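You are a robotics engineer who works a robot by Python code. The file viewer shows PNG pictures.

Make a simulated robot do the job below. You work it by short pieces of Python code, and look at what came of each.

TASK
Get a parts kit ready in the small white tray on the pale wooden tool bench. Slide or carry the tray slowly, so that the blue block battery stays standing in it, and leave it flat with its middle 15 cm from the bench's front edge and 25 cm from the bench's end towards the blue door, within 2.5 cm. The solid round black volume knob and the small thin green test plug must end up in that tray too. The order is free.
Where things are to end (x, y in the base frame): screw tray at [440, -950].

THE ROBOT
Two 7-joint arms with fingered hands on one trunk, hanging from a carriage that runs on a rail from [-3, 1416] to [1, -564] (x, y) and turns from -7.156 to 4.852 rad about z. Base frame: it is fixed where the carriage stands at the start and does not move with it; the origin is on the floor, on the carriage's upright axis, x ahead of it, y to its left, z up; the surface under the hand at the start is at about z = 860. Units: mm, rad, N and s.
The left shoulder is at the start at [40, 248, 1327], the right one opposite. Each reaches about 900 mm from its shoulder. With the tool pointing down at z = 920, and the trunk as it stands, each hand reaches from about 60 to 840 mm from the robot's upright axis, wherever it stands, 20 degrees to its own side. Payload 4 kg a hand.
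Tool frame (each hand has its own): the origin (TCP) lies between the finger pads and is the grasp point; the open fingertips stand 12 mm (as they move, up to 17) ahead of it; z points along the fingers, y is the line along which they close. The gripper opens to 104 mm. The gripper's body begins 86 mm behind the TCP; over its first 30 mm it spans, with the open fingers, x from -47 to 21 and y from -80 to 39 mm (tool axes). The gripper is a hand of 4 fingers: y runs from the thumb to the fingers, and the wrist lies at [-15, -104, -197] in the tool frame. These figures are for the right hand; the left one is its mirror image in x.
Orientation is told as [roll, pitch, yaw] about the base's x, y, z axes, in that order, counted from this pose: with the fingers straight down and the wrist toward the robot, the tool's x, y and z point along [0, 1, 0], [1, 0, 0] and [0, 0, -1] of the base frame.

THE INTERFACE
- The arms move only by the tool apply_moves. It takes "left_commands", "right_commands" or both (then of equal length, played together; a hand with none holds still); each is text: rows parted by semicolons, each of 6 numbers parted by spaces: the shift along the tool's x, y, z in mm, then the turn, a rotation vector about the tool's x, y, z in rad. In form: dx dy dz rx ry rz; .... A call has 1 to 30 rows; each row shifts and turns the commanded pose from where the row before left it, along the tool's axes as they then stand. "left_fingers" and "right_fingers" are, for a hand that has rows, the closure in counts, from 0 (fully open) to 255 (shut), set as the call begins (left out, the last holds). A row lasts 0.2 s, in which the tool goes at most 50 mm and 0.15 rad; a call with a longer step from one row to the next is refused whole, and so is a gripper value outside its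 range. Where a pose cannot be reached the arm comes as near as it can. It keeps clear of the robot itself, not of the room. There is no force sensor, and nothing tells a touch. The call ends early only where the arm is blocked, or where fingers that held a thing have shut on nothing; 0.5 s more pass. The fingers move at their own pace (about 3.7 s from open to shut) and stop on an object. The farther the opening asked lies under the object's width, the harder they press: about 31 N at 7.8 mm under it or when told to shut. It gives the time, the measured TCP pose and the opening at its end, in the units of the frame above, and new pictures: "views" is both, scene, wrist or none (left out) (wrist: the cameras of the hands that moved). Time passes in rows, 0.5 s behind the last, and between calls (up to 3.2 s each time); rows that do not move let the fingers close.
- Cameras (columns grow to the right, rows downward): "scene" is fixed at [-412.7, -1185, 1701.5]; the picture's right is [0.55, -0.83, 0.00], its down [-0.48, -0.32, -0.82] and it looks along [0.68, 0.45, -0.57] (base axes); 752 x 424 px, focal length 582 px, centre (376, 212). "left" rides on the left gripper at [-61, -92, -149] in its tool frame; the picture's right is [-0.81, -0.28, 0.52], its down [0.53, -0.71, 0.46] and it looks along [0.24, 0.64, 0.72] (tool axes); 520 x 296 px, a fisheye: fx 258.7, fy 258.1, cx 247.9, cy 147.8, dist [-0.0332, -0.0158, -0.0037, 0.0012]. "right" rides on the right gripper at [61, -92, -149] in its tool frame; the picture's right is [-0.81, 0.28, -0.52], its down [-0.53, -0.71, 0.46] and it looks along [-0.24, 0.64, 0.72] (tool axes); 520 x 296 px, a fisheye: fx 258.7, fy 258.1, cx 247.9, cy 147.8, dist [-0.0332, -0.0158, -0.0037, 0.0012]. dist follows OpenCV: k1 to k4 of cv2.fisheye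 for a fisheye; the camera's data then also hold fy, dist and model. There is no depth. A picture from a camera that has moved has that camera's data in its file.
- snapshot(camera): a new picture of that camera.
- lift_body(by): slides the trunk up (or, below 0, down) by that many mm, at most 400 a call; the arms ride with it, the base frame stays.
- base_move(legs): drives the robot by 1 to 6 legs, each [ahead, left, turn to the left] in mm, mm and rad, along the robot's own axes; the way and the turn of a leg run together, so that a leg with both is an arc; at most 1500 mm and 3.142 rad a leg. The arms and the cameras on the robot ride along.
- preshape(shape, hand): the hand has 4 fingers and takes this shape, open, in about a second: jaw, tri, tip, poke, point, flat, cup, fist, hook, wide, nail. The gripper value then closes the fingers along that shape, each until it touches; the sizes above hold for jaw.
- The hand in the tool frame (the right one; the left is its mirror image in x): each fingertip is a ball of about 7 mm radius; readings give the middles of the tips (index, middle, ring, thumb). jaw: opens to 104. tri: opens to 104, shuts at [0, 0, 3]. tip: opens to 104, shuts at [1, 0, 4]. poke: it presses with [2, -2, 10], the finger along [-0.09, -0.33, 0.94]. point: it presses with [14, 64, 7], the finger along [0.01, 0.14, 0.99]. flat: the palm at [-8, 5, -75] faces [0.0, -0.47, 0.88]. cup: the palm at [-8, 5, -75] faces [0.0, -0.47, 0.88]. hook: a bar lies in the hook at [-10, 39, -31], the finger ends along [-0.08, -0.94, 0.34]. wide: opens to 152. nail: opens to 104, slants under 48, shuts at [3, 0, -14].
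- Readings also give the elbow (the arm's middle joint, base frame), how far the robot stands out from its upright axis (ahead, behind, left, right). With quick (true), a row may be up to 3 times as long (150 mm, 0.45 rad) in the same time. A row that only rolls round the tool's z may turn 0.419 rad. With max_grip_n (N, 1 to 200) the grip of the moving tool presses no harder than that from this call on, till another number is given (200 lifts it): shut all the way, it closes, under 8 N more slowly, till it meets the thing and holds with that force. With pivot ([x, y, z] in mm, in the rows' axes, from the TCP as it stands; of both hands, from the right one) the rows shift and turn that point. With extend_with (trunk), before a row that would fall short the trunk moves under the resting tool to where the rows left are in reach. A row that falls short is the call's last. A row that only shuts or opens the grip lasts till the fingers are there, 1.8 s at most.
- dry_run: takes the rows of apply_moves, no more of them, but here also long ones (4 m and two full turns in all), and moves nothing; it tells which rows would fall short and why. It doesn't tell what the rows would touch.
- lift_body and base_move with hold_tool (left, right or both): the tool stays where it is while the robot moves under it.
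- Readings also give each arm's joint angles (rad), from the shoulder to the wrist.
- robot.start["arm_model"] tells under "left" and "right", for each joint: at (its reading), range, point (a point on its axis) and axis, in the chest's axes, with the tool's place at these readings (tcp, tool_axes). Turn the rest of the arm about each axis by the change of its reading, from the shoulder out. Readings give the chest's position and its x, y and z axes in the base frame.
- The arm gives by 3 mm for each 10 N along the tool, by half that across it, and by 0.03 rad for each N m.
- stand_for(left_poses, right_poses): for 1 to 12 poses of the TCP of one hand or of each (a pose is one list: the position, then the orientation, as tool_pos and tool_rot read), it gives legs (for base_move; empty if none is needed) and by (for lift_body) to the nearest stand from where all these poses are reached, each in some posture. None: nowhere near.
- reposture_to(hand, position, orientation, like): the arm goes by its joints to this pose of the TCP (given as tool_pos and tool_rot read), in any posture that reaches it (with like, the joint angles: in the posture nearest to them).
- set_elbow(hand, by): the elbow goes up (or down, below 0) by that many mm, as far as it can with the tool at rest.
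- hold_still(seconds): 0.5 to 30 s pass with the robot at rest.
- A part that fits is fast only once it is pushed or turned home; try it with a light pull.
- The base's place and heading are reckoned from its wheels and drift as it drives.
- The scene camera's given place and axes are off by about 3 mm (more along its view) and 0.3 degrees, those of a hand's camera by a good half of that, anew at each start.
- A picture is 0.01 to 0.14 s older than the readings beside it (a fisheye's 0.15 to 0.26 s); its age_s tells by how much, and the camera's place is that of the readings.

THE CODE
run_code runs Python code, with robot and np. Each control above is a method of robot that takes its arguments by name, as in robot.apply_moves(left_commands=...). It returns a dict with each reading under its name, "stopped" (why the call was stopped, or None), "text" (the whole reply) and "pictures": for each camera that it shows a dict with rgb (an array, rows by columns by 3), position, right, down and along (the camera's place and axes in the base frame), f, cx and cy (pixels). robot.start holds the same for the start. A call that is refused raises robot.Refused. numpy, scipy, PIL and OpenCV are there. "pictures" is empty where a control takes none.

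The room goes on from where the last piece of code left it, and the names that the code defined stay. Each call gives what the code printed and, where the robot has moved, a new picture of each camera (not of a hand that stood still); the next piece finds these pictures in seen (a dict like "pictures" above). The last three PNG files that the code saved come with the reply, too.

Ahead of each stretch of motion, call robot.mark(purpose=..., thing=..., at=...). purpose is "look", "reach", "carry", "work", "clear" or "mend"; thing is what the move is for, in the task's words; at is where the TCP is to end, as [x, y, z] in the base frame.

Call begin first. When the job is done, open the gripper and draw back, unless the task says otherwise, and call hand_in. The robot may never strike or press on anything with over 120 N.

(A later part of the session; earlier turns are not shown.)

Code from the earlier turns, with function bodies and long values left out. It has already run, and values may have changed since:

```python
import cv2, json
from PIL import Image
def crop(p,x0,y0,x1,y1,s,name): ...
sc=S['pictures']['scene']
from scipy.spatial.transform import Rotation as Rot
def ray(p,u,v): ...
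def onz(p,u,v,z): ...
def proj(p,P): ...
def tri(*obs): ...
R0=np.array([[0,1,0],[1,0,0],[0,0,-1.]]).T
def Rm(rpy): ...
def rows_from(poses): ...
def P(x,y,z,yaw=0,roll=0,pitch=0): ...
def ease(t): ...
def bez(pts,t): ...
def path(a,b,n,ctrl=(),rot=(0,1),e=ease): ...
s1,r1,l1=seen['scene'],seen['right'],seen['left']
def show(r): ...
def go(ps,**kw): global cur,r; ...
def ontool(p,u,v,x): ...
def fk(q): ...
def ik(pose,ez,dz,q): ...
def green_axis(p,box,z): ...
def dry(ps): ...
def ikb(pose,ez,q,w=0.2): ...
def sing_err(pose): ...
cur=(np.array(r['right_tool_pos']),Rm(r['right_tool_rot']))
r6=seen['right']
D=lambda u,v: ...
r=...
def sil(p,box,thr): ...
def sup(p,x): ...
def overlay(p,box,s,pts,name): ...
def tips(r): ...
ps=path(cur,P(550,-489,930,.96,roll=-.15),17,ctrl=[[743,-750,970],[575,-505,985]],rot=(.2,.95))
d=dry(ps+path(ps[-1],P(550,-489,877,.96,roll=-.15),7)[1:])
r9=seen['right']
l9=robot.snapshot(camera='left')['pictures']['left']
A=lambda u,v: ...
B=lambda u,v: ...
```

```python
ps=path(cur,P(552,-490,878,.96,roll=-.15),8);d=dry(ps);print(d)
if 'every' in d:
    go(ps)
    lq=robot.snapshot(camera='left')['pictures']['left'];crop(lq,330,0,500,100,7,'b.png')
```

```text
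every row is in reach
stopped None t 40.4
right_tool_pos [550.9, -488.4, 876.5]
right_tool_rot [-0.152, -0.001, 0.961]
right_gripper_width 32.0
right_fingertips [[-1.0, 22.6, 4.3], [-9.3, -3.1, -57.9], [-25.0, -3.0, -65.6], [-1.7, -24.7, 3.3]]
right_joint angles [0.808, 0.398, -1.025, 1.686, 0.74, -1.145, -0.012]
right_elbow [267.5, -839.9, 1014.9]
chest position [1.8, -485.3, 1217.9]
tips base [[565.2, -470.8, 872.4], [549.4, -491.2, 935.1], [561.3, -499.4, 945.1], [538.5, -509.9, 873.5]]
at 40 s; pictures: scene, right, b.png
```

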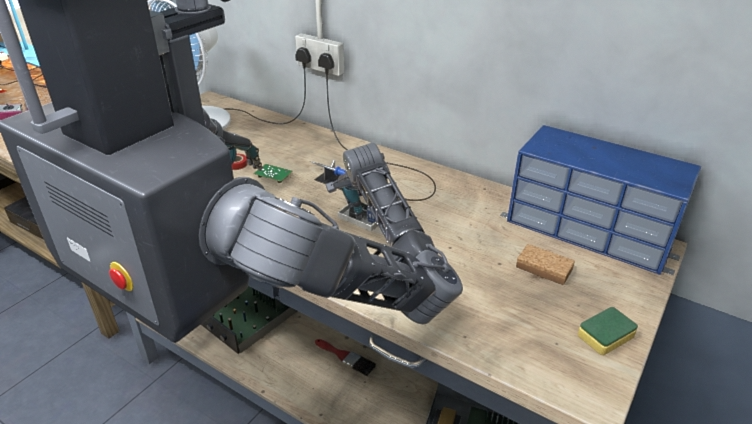

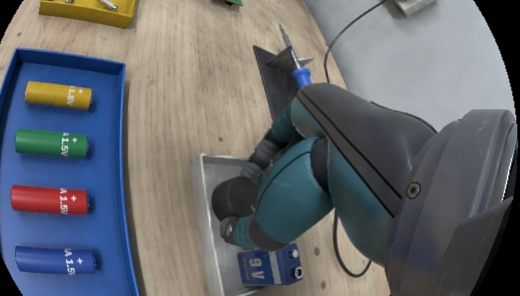

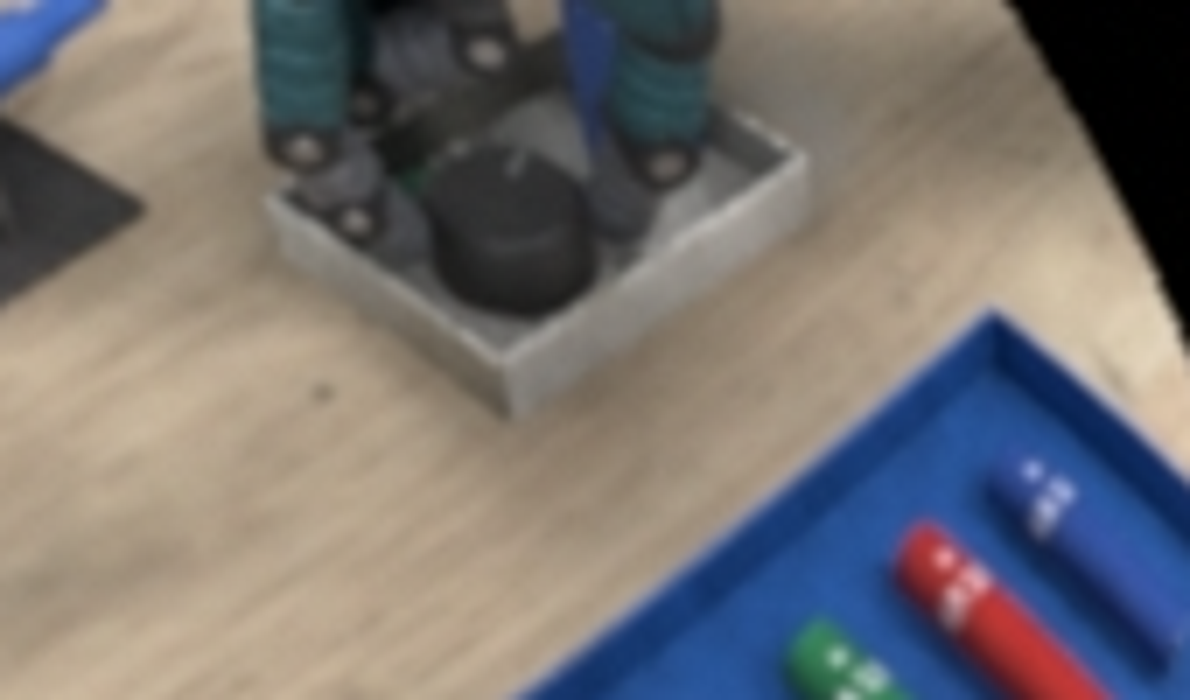

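```python
print('iron end',tri((r6,250,131),(sc,374.5,183)),tri((r6,228,113),(sc,367,180.5)))
robot.mark(purpose='clear',thing='black volume knob',at=[555,-505,938])
go([cur,cur],right_fingers=156)
ps=path(cur,P(555,-503,938,0),14,ctrl=[[552,-490,930]],rot=(.3,1),e=lambda t:np.sin(t*np.pi/2)**1.3)
print([(p[0].round().astype(int).tolist(),round(float(Rot.from_matrix(p[1]@R0.T).as_euler('xyz')[2]),2)) for p in ps])
d=dry(ps);print(d)
if 'every' in d and r['right_gripper_width']>37.5:
    go(ps)
```

```text
iron end (array([ 656.7, -469.7,  897.3]), [0.3, 0.3]) (array([ 663. , -441.7,  892.2]), [0.3, 0.3])
stopped None t 41.5
right_tool_pos [551.0, -488.8, 876.3]
right_tool_rot [-0.154, -0.002, 0.962]
right_gripper_width 38.4
right_fingertips [[-0.7, 26.5, 4.2], [-9.3, -3.1, -57.9], [-25.0, -3.0, -65.6], [-1.6, -29.4, 3.1]]
right_joint angles [0.808, 0.4, -1.025, 1.686, 0.738, -1.145, -0.012]
right_elbow [267.5, -839.9, 1014.9]
chest position [1.8, -485.3, 1217.8]
tips base [[567.3, -467.8, 872.3], [549.4, -491.6, 934.9], [561.2, -499.7, 945.0], [535.9, -514.1, 873.4]]
[([552, -490, 878], 0.96), ([552, -490, 882], 0.96), ([552, -490, 887], 0.96), ([552, -490, 893], 0.96), ([552, -491, 899], 0.96), ([552, -491, 906], 0.94), ([552, -492, 912], 0.87), ([553, -493, 918], 0.77), ([553, -494, 924], 0.64), ([553, -496, 928], 0.49), ([554, -498, 932], 0.35), ([554, -500, 935], 0.21), ([555, -501, 937], 0.1), ([555, -503, 938], 0.03), ([555, -503, 938], 0.0)]
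every row is in reach
stopped None t 45.0
right_tool_pos [555.0, -502.4, 936.7]
right_tool_rot [0.0, -0.007, 0.0]
right_gripper_width 40.6
right_fingertips [[0.1, 27.0, 4.6], [-8.4, -4.4, -48.2], [-24.9, -6.6, -54.8], [0.0, -27.9, 2.6]]
right_joint angles [0.789, 0.244, -0.93, 1.775, 0.265, -1.646, 0.93]
right_elbow [273.5, -795.6, 1004.0]
chest position [1.8, -485.3, 1218.0]
tips base [[582.0, -502.3, 932.3], [550.3, -510.8, 984.9], [548.0, -527.3, 991.5], [527.1, -502.4, 933.9]]
at 45 s; pictures: scene, right
```

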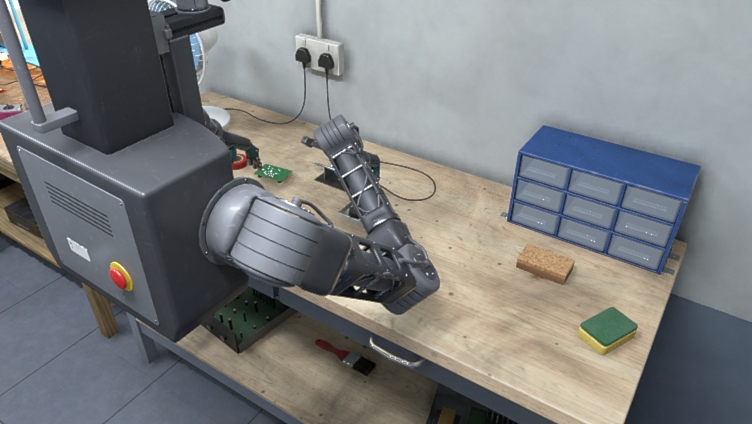

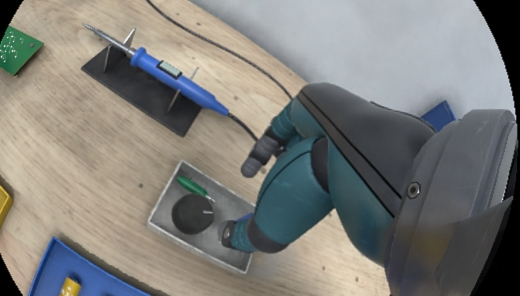

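```python
r10=seen['right']
robot.mark(purpose='reach',thing='small white tray',at=[555,-505,874])
r=robot.preshape(shape='jaw',hand='right');show(r)
r11=robot.snapshot(camera='right')['pictures']['right']
crop(r10,135,145,285,290,6,'a.png');crop(r11,135,145,285,290,6,'b.png')
```

```text
stopped None t 45.9
right_tool_pos [555.0, -502.3, 936.5]
right_tool_rot [-0.001, -0.007, 0.0]
right_gripper_width 100.0
right_fingertips [[5.9, 56.8, 3.3], [-11.3, 52.0, 4.4], [-26.7, 53.4, 0.9], [-0.1, -58.7, 1.7]]
right_joint angles [0.789, 0.244, -0.93, 1.773, 0.267, -1.644, 0.93]
right_elbow [273.5, -795.6, 1004.0]
chest position [1.8, -485.3, 1218.0]
tips base [[611.8, -496.4, 933.6], [607.0, -513.6, 932.5], [608.4, -529.0, 936.0], [496.3, -502.4, 934.4]]
at 46 s; pictures: scene, right, a.png, b.png
```

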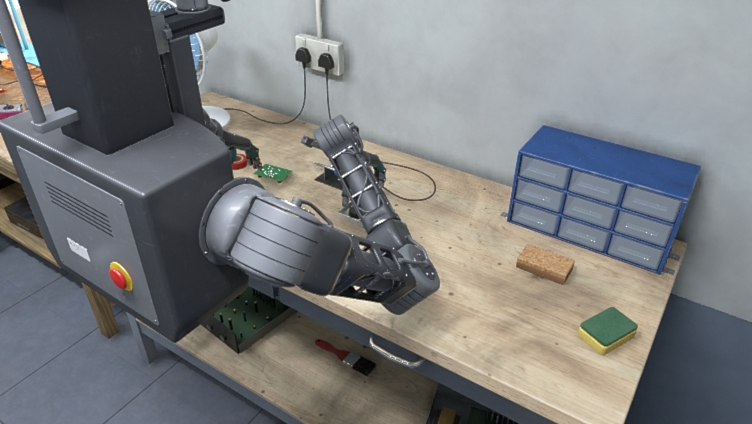

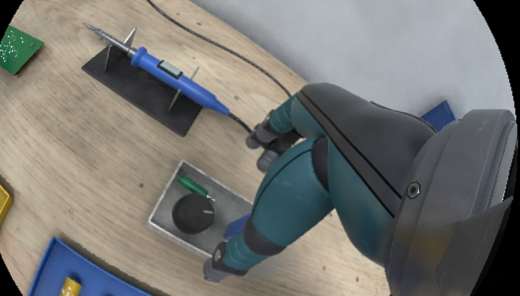

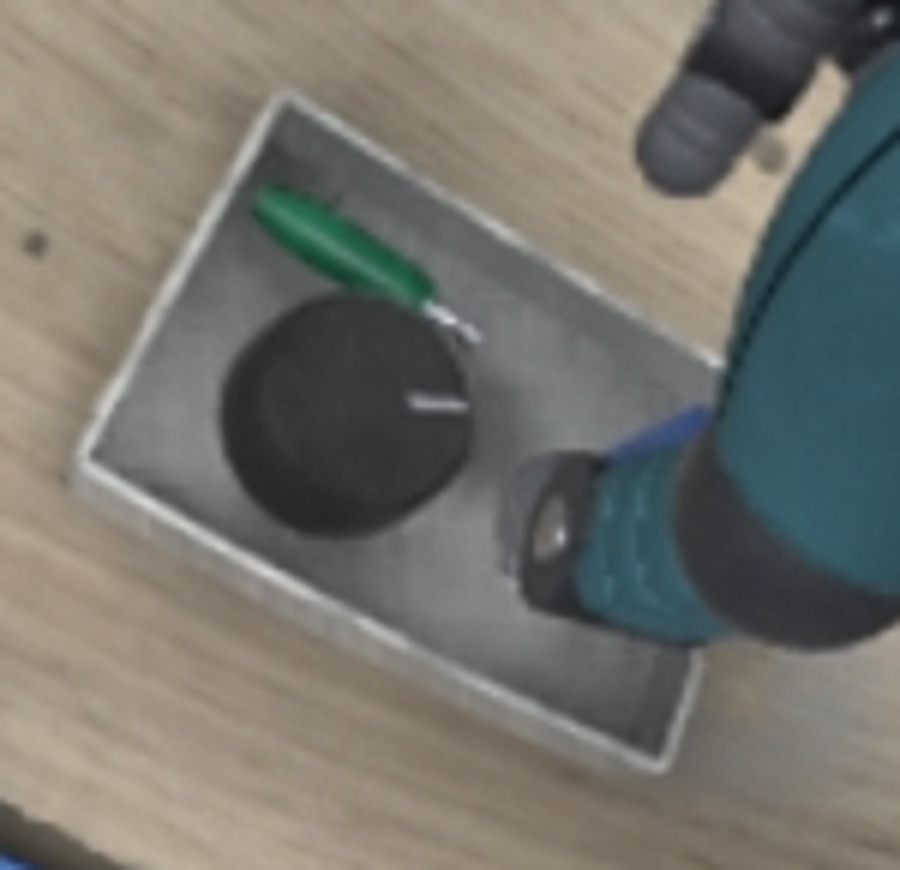

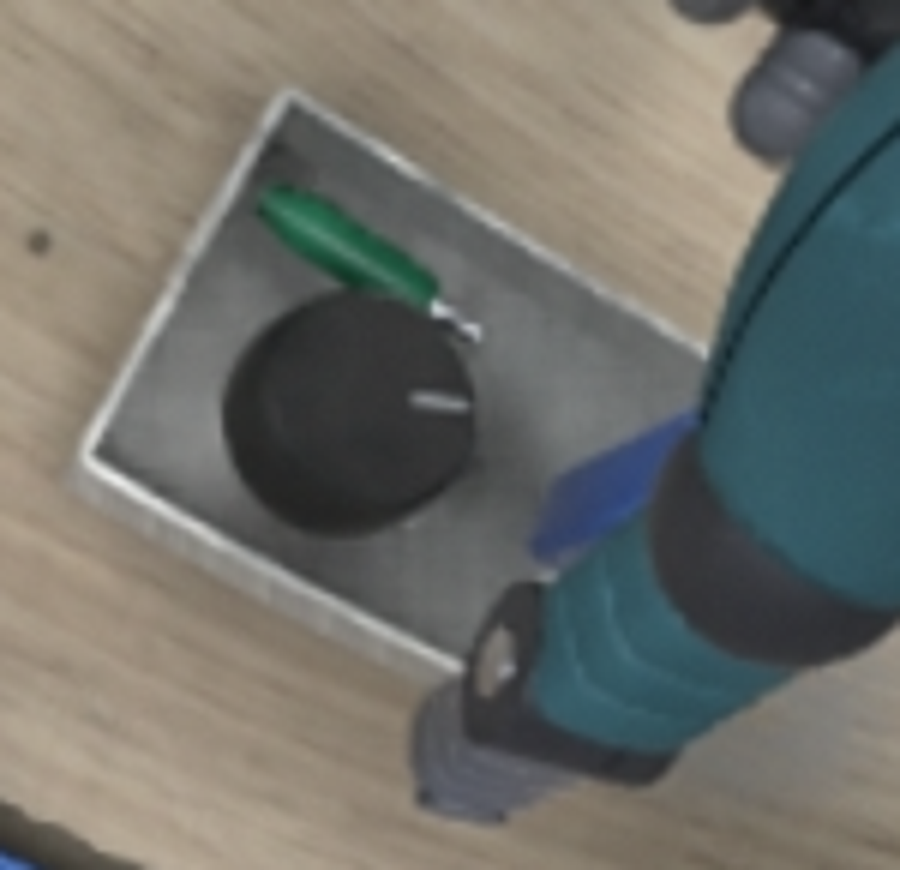

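```python
K=np.array([onz(r10,135+u/6,145+v/6,878) for u,v in [(285,95),(84,458),(665,767)]]);print(K)
tc=(K[0]+K[2])/2;e=K[1]-K[2];ty=np.arctan2(-e[0],e[1]);print(tc,round(ty,3))
ps=path(cur,P(tc[0]+1.5,tc[1]-2,874.5,ty),8);d=dry(ps);print(d)
if 'every' in d and np.linalg.norm(tc[:2]-[555,-506])<6:
    go(ps,right_fingers=42)
    lq=robot.snapshot(camera='left')['pictures']['left'];crop(lq,330,0,500,100,7,'b.png')
```

```text
[[ 589.8 -457.2  878. ]
 [ 521.5 -456.3  878. ]
 [ 518.8 -554.9  878. ]]
[ 554.3 -506.   878. ] -0.028
every row is in reach
stopped None t 47.8
right_tool_pos [555.7, -506.0, 872.7]
right_tool_rot [-0.003, -0.006, -0.027]
right_gripper_width 88.5
right_fingertips [[6.6, 50.9, 3.9], [-10.9, 50.9, 4.0], [-27.3, 51.3, -0.4], [-0.6, -51.6, 3.6]]
right_joint angles [0.717, 0.267, -0.984, 1.707, 0.202, -1.522, 0.984]
right_elbow [256.0, -800.7, 986.7]
chest position [1.8, -485.3, 1217.3]
tips base [[606.8, -500.8, 869.1], [606.3, -518.3, 869.0], [606.2, -534.7, 873.5], [504.1, -505.2, 868.8]]
at 48 s; pictures: scene, right, b.png
```

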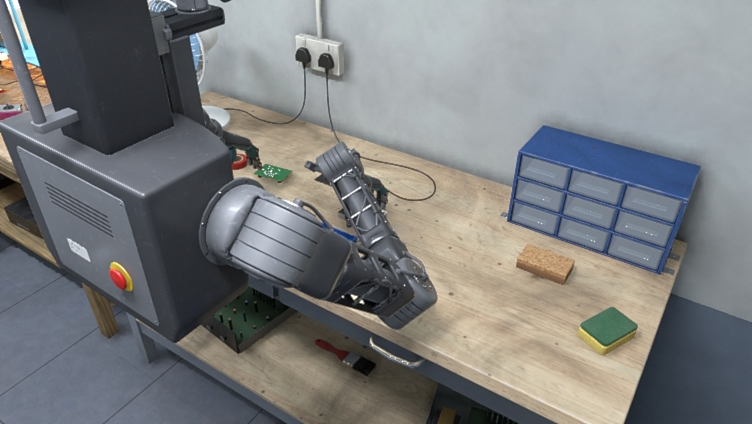

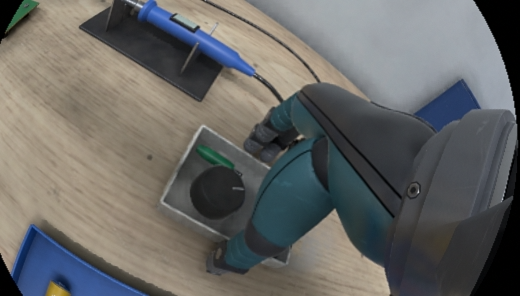

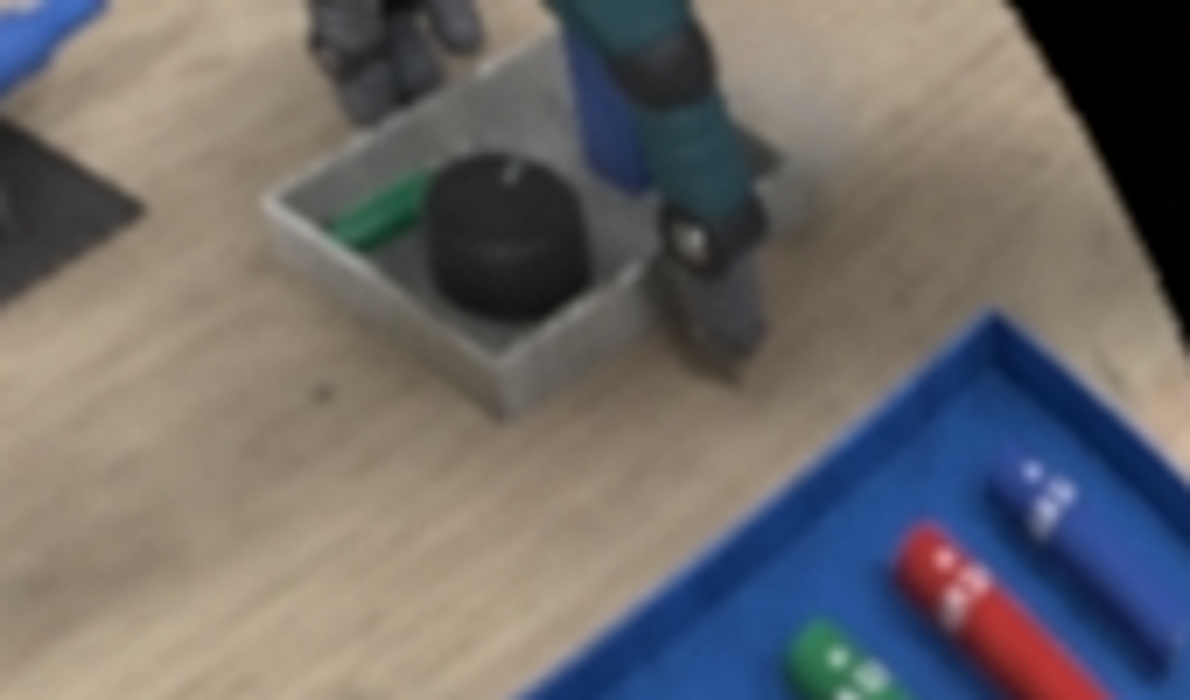

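```python
t=(cur[0]+[0,0,1.5],cur[1])
go([cur,t,t,t,t],right_fingers=255,max_grip_n=7)
lq=robot.snapshot(camera='left')['pictures']['left'];crop(lq,330,0,500,100,7,'b.png')
```

```text
stopped None t 49.1
right_tool_pos [555.9, -505.3, 873.9]
right_tool_rot [-0.003, -0.004, -0.027]
right_gripper_width 73.4
right_fingertips [[5.7, 41.1, 3.5], [-11.2, 42.5, 3.2], [-26.8, 41.4, -0.7], [0.2, -44.7, 3.5]]
right_joint angles [0.719, 0.269, -0.983, 1.71, 0.204, -1.525, 0.984]
right_elbow [256.0, -800.7, 986.7]
chest position [1.8, -485.2, 1217.3]
tips base [[597.2, -500.7, 870.5], [598.1, -517.7, 870.9], [596.6, -533.2, 874.8], [511.2, -503.9, 870.2]]
at 49 s; pictures: scene, right, b.png
```

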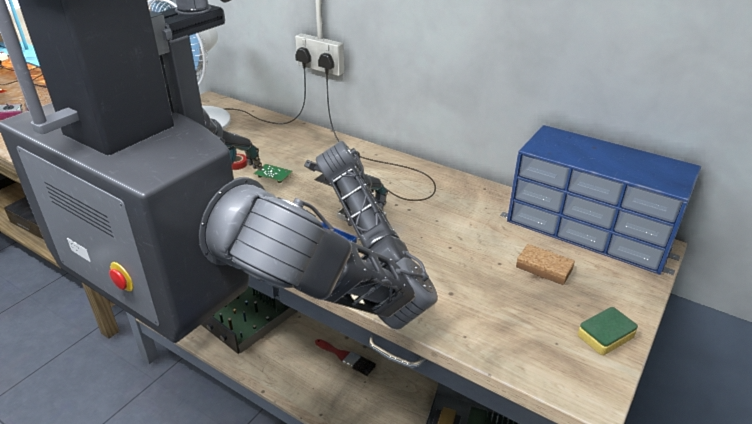

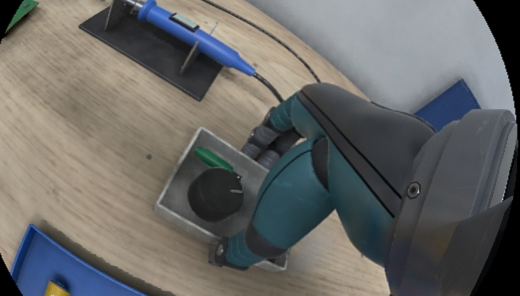

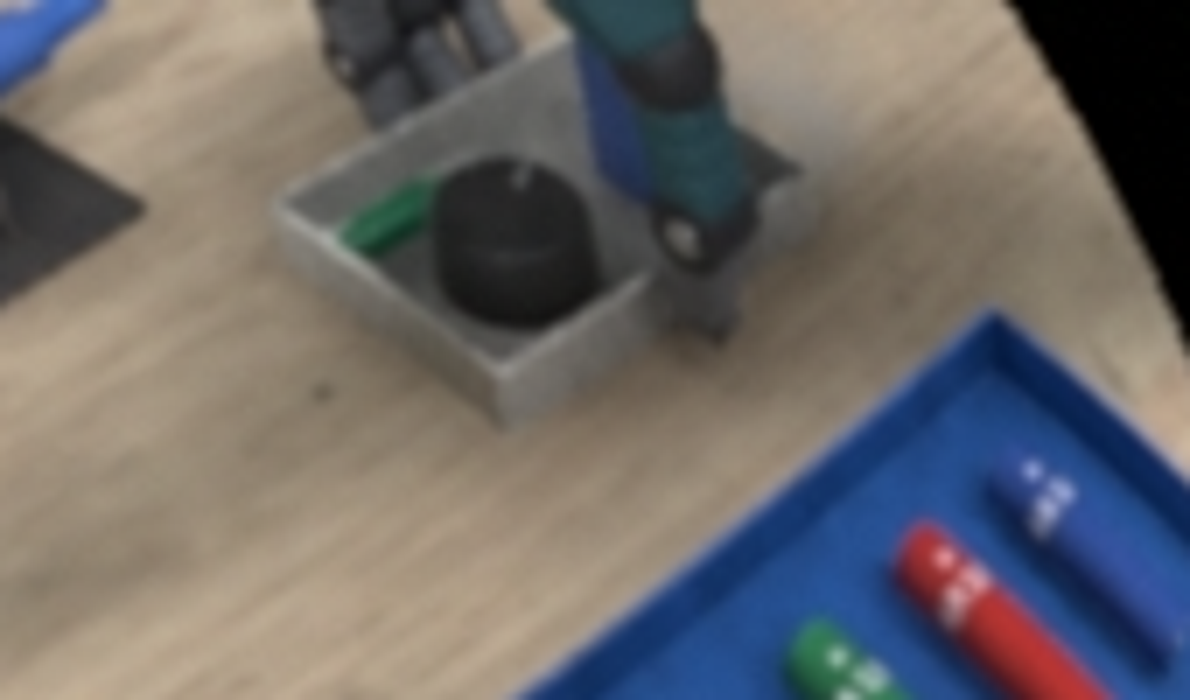

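```python
def trap(a):
    T=np.linspace(0,1,501);v=np.minimum(ease(np.clip(T/a,0,1)),ease(np.clip((1-T)/a,0,1)));s=np.cumsum(v);s=(s-s[0])/(s[-1]-s[0])
    return lambda t:float(np.interp(t,T,s))
z0=cur[0][2]
goal=(np.array([443,-951,z0]),cur[1])
m=(cur[0]+(goal[0]-cur[0])*0.65+[0,0,.5],cur[1])
ps=path(cur,m,30,e=trap(.2))
d=dry(ps);d2=dry(path(cur,goal,30));print(d,d2)
if 'every' in d and 'every' in d2:
    robot.mark(purpose='carry',thing='small white tray',at=[443,-951,874])
    go(ps)
```

```text
every row is in reach every row is in reach
stopped None t 55.5
right_tool_pos [482.3, -794.5, 875.9]
right_tool_rot [-0.003, -0.004, -0.027]
right_gripper_width 69.1
right_fingertips [[5.5, 40.3, 3.9], [-11.3, 40.3, 4.2], [-27.7, 40.8, 0.0], [0.4, -43.2, 3.3]]
right_joint angles [0.316, 1.138, -0.604, 2.142, 0.607, -1.134, 0.869]
right_elbow [100.5, -1023.2, 1082.2]
chest position [1.5, -484.6, 1217.1]
tips base [[522.7, -790.1, 872.1], [522.3, -806.9, 871.9], [522.3, -823.3, 876.1], [439.1, -792.9, 872.4]]
at 55 s; pictures: scene, right
```

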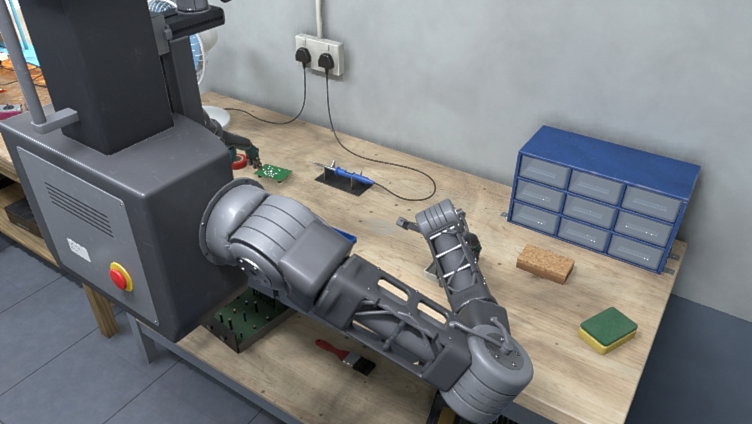

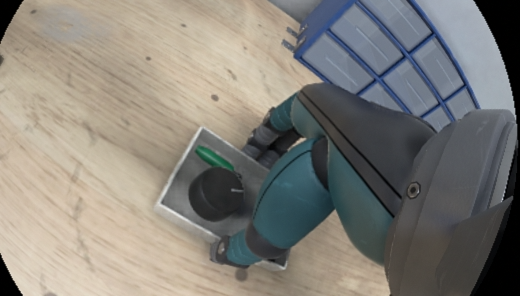

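```python
r12=seen['right']
lq=robot.snapshot(camera='left')['pictures']['left'];crop(lq,330,0,520,120,5,'b.png')
crop(r12,140,110,320,290,5,'c.png')
def line(a,b,n=25): return [np.array(a)+(np.array(b)-np.array(a))*t for t in np.linspace(0,1,n)]
pts=line([290,-500,860],[290,-1200,860])+line([290,-1200,860],[890,-1200,860])
im=cv2.resize(r1['rgb'],None,fx=3,fy=3,interpolation=cv2.INTER_CUBIC)
for q in pts:
    u=proj(r1,q)*3;cv2.circle(im,(int(u[0]),int(u[1])),3,(255,0,0),-1)
Image.fromarray(im).save('a.png')
print('scene front edge',[onz(sc,350+u/4,200+v/4,860) for u,v in [(0,435),(310,580),(650,738),(940,872)]])
print('scene end',[onz(sc,350+u/4,200+v/4,860) for u,v in [(1096,890),(1210,570),(1285,375)]])
```

```text
scene front edge [array([ 276.8, -663.3,  860. ]), array([ 279.2, -843.1,  860. ]), array([  282. , -1014.2,   860. ]), array([  284.5, -1142.6,   860. ])]
scene end [array([  311.7, -1199.3,   860. ]), array([  522.8, -1198.5,   860. ]), array([  687.1, -1200.3,   860. ])]
at 55 s; pictures: b.png, c.png, a.png
```

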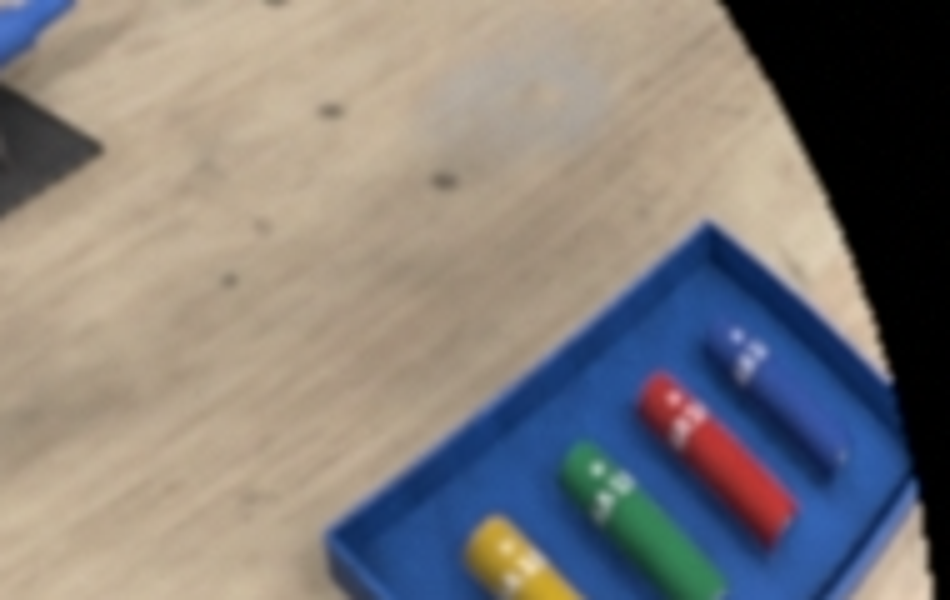

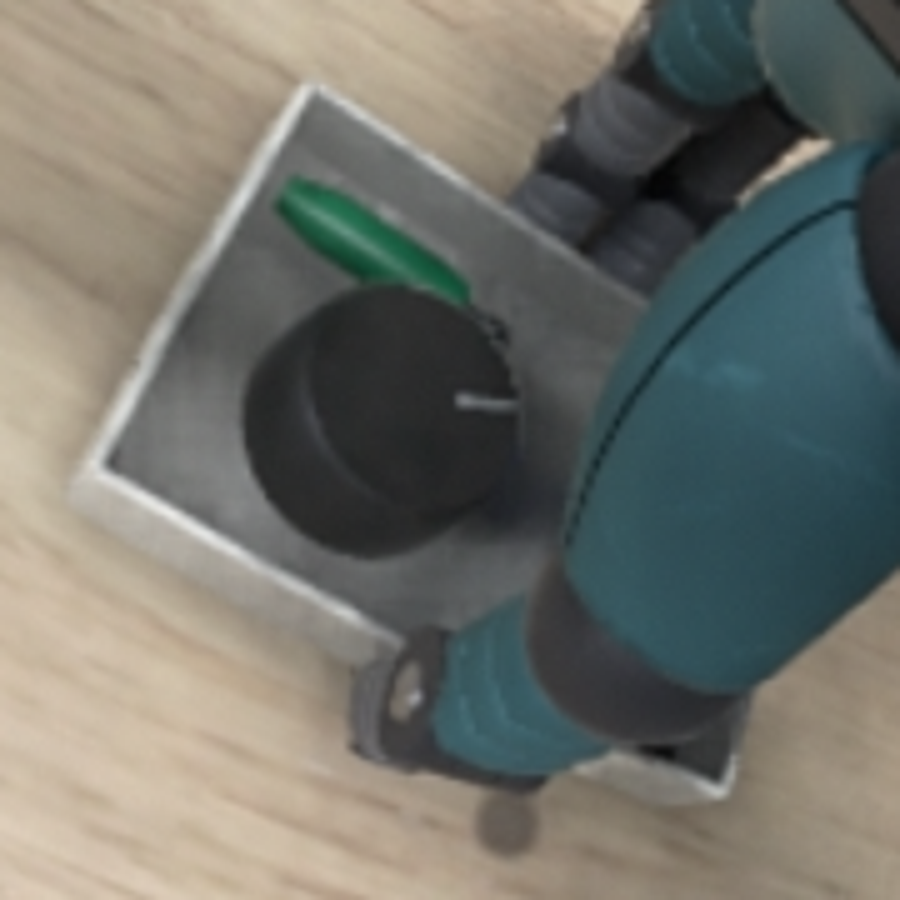

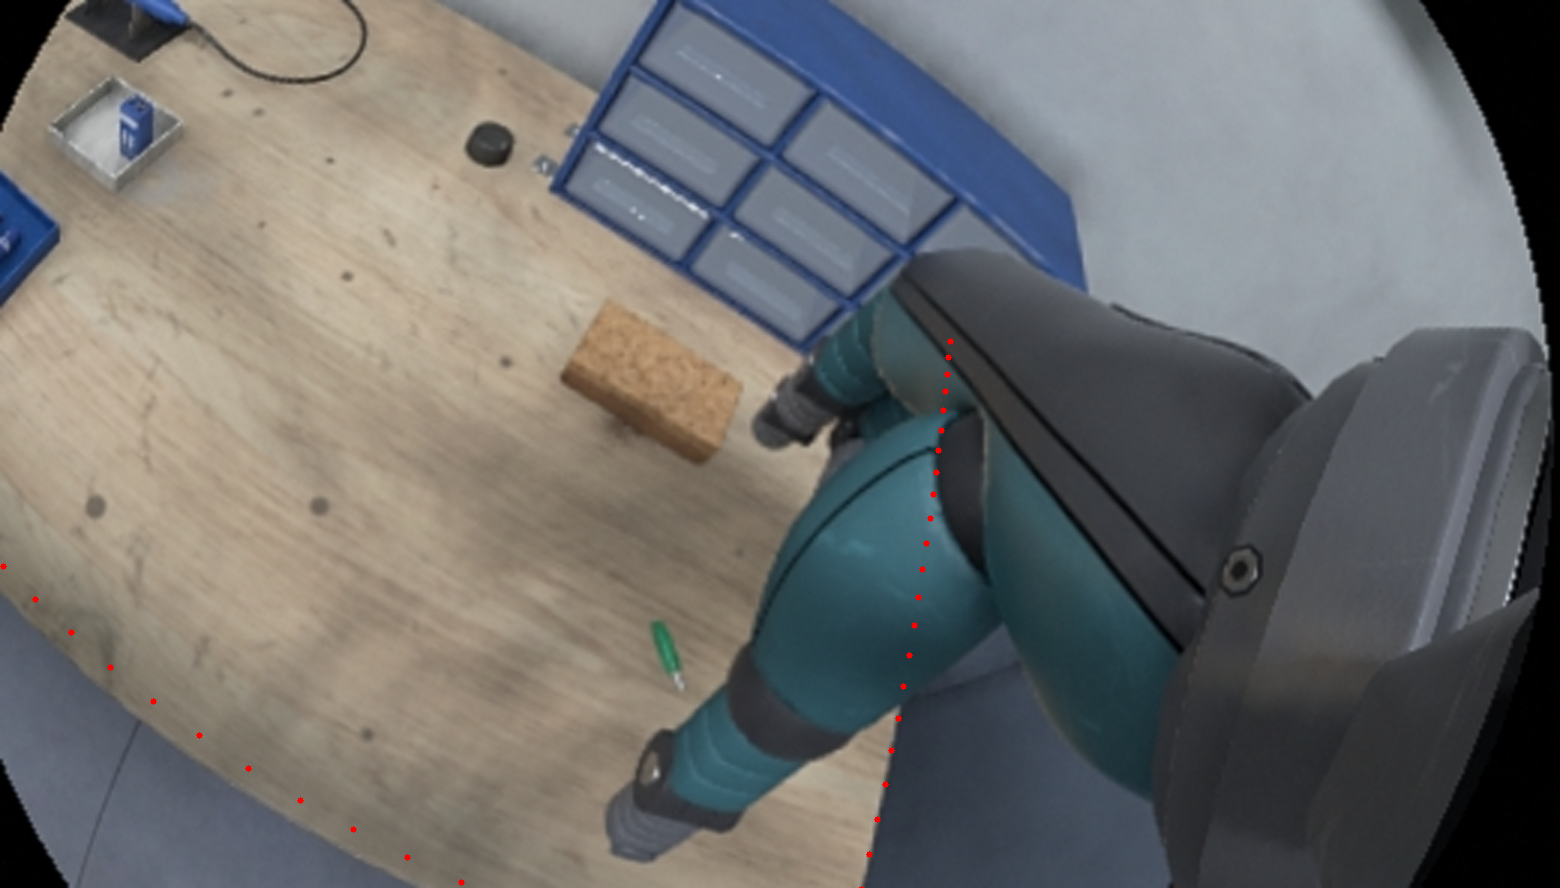

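```python
ps=path(cur,(np.array([440.5,-950,z0-1]),cur[1]),20,e=trap(.3))
d=dry(ps);print(d)
if 'every' in d:
    robot.mark(purpose='carry',thing='small white tray',at=[440,-950,874])
    go(ps)
```

```text
every row is in reach
stopped None t 59.8
right_tool_pos [442.1, -950.1, 875.5]
right_tool_rot [0.0, -0.006, -0.027]
right_gripper_width 67.9
right_fingertips [[5.5, 40.3, 3.9], [-11.3, 40.3, 4.2], [-27.7, 40.8, 0.0], [0.4, -43.2, 3.3]]
right_joint angles [0.08, 1.731, -0.606, 2.047, 0.89, -0.503, 0.888]
right_elbow [46.8, -1060.9, 1252.6]
chest position [1.5, -484.7, 1217.2]
tips base [[482.6, -945.7, 871.8], [482.1, -962.5, 871.5], [482.1, -978.9, 875.7], [398.9, -948.5, 871.9]]
at 60 s; pictures: scene, right
```

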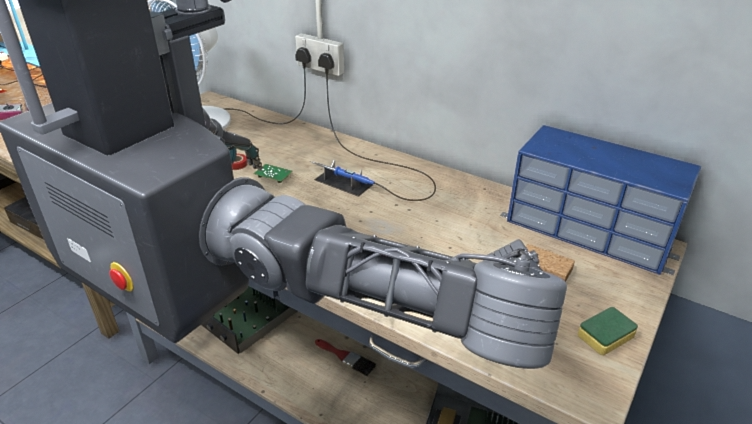

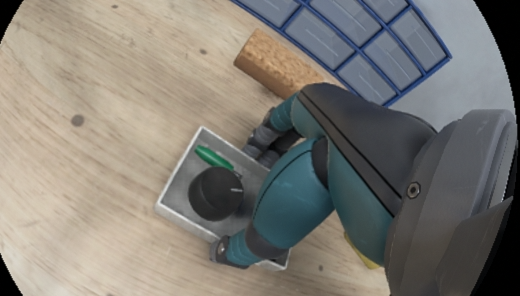

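```python
robot.mark(purpose='clear',thing='small white tray',at=[440,-1000,1030])
t=(cur[0]+[0,0,-1],cur[1])
ps=path(t,(np.array([440,-1000,1030.]),cur[1]),10,ctrl=[[440.5,-950,985]])
d=dry([cur,t,t,t]+ps[1:]);print(d)
if 'every' in d:
    go([cur,t,t,t],right_fingers=0)
    if r['right_gripper_width']>80: go(ps)
```

```text
every row is in reach
stopped None t 60.8
right_tool_pos [441.3, -950.1, 870.9]
right_tool_rot [-0.001, -0.004, -0.026]
right_gripper_width 97.5
right_fingertips [[6.1, 55.9, 3.5], [-11.8, 60.1, 3.5], [-27.1, 59.1, -0.2], [-0.3, -60.2, 1.0]]
right_joint angles [0.079, 1.726, -0.606, 2.046, 0.888, -0.504, 0.887]
right_elbow [48.2, -1055.9, 1251.3]
chest position [1.5, -484.7, 1217.1]
tips base [[497.4, -945.5, 867.6], [501.1, -963.5, 867.7], [499.7, -978.7, 871.4], [381.1, -948.8, 869.7]]
stopped None t 63.2
right_tool_pos [439.6, -1000.4, 1029.5]
right_tool_rot [0.0, -0.004, -0.026]
right_gripper_width 101.0
right_fingertips [[5.2, 56.6, 3.6], [-11.8, 60.1, 3.5], [-27.1, 59.1, -0.2], [-0.3, -59.9, 1.9]]
right_joint angles [0.291, 2.087, -0.6, 2.033, 1.738, -0.499, 0.293]
right_elbow [10.3, -1026.6, 1364.7]
chest position [1.5, -484.7, 1217.1]
tips base [[496.3, -996.7, 1026.1], [499.4, -1013.8, 1026.2], [498.0, -1029.0, 1029.9], [379.7, -999.1, 1027.4]]
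at 63 s; pictures: scene, right
```

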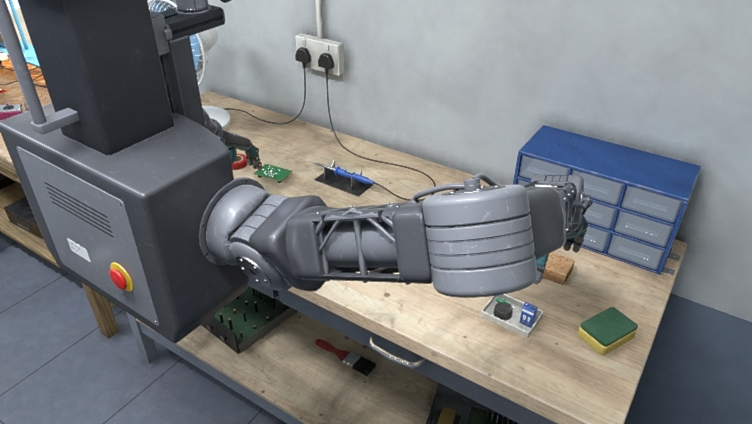

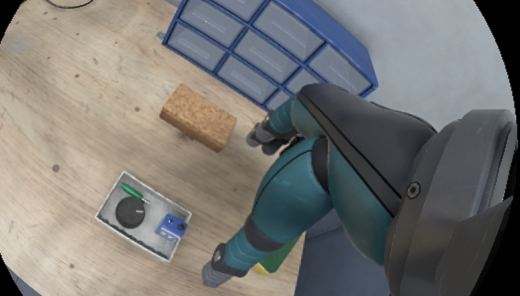

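```python
sf,rf=seen['scene'],seen['right']
crop(sf,470,280,560,345,12,'a.png');crop(rf,85,160,205,270,8,'b.png')
K=np.array([onz(rf,u,v,878) for u,v in [(124.5,171.5),(192,213),(169.5,261),(96.5,216.5)]]);print(K,K.mean(0))
print((onz(sf,481.5,310.5,878)+onz(sf,543.5,312,878))/2)
```

```text
[[  475.6  -902.7   878. ]
 [  472.6 -1002.7   878. ]
 [  402.5  -999.2   878. ]
 [  406.9  -900.3   878. ]] [ 439.4 -951.2  878. ]
[ 435.  -947.5  878. ]
at 63 s; pictures: a.png, b.png
```

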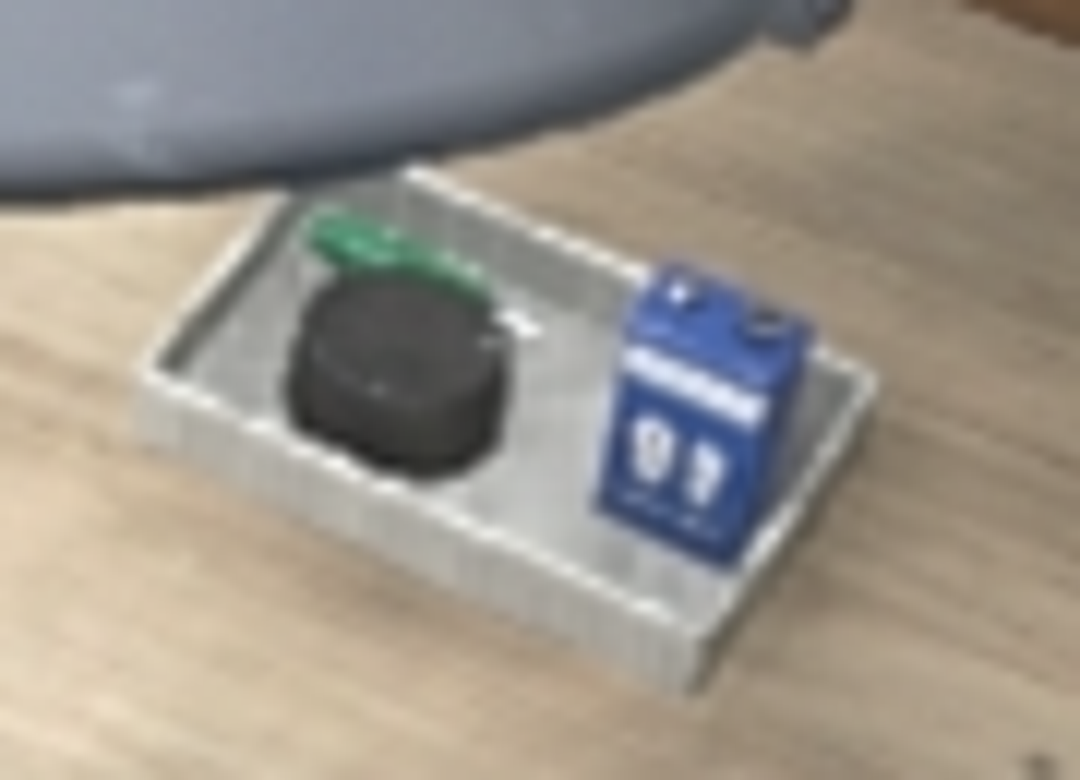

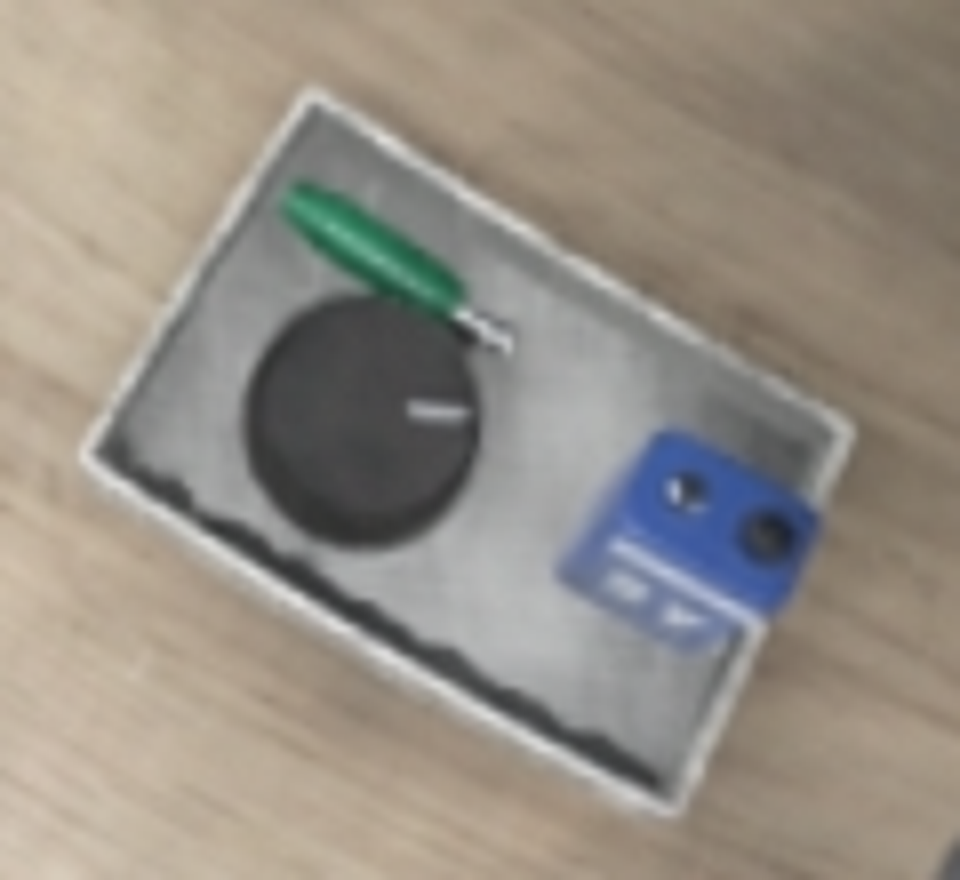

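Request:
hand_in()

```text
Handed in.
```

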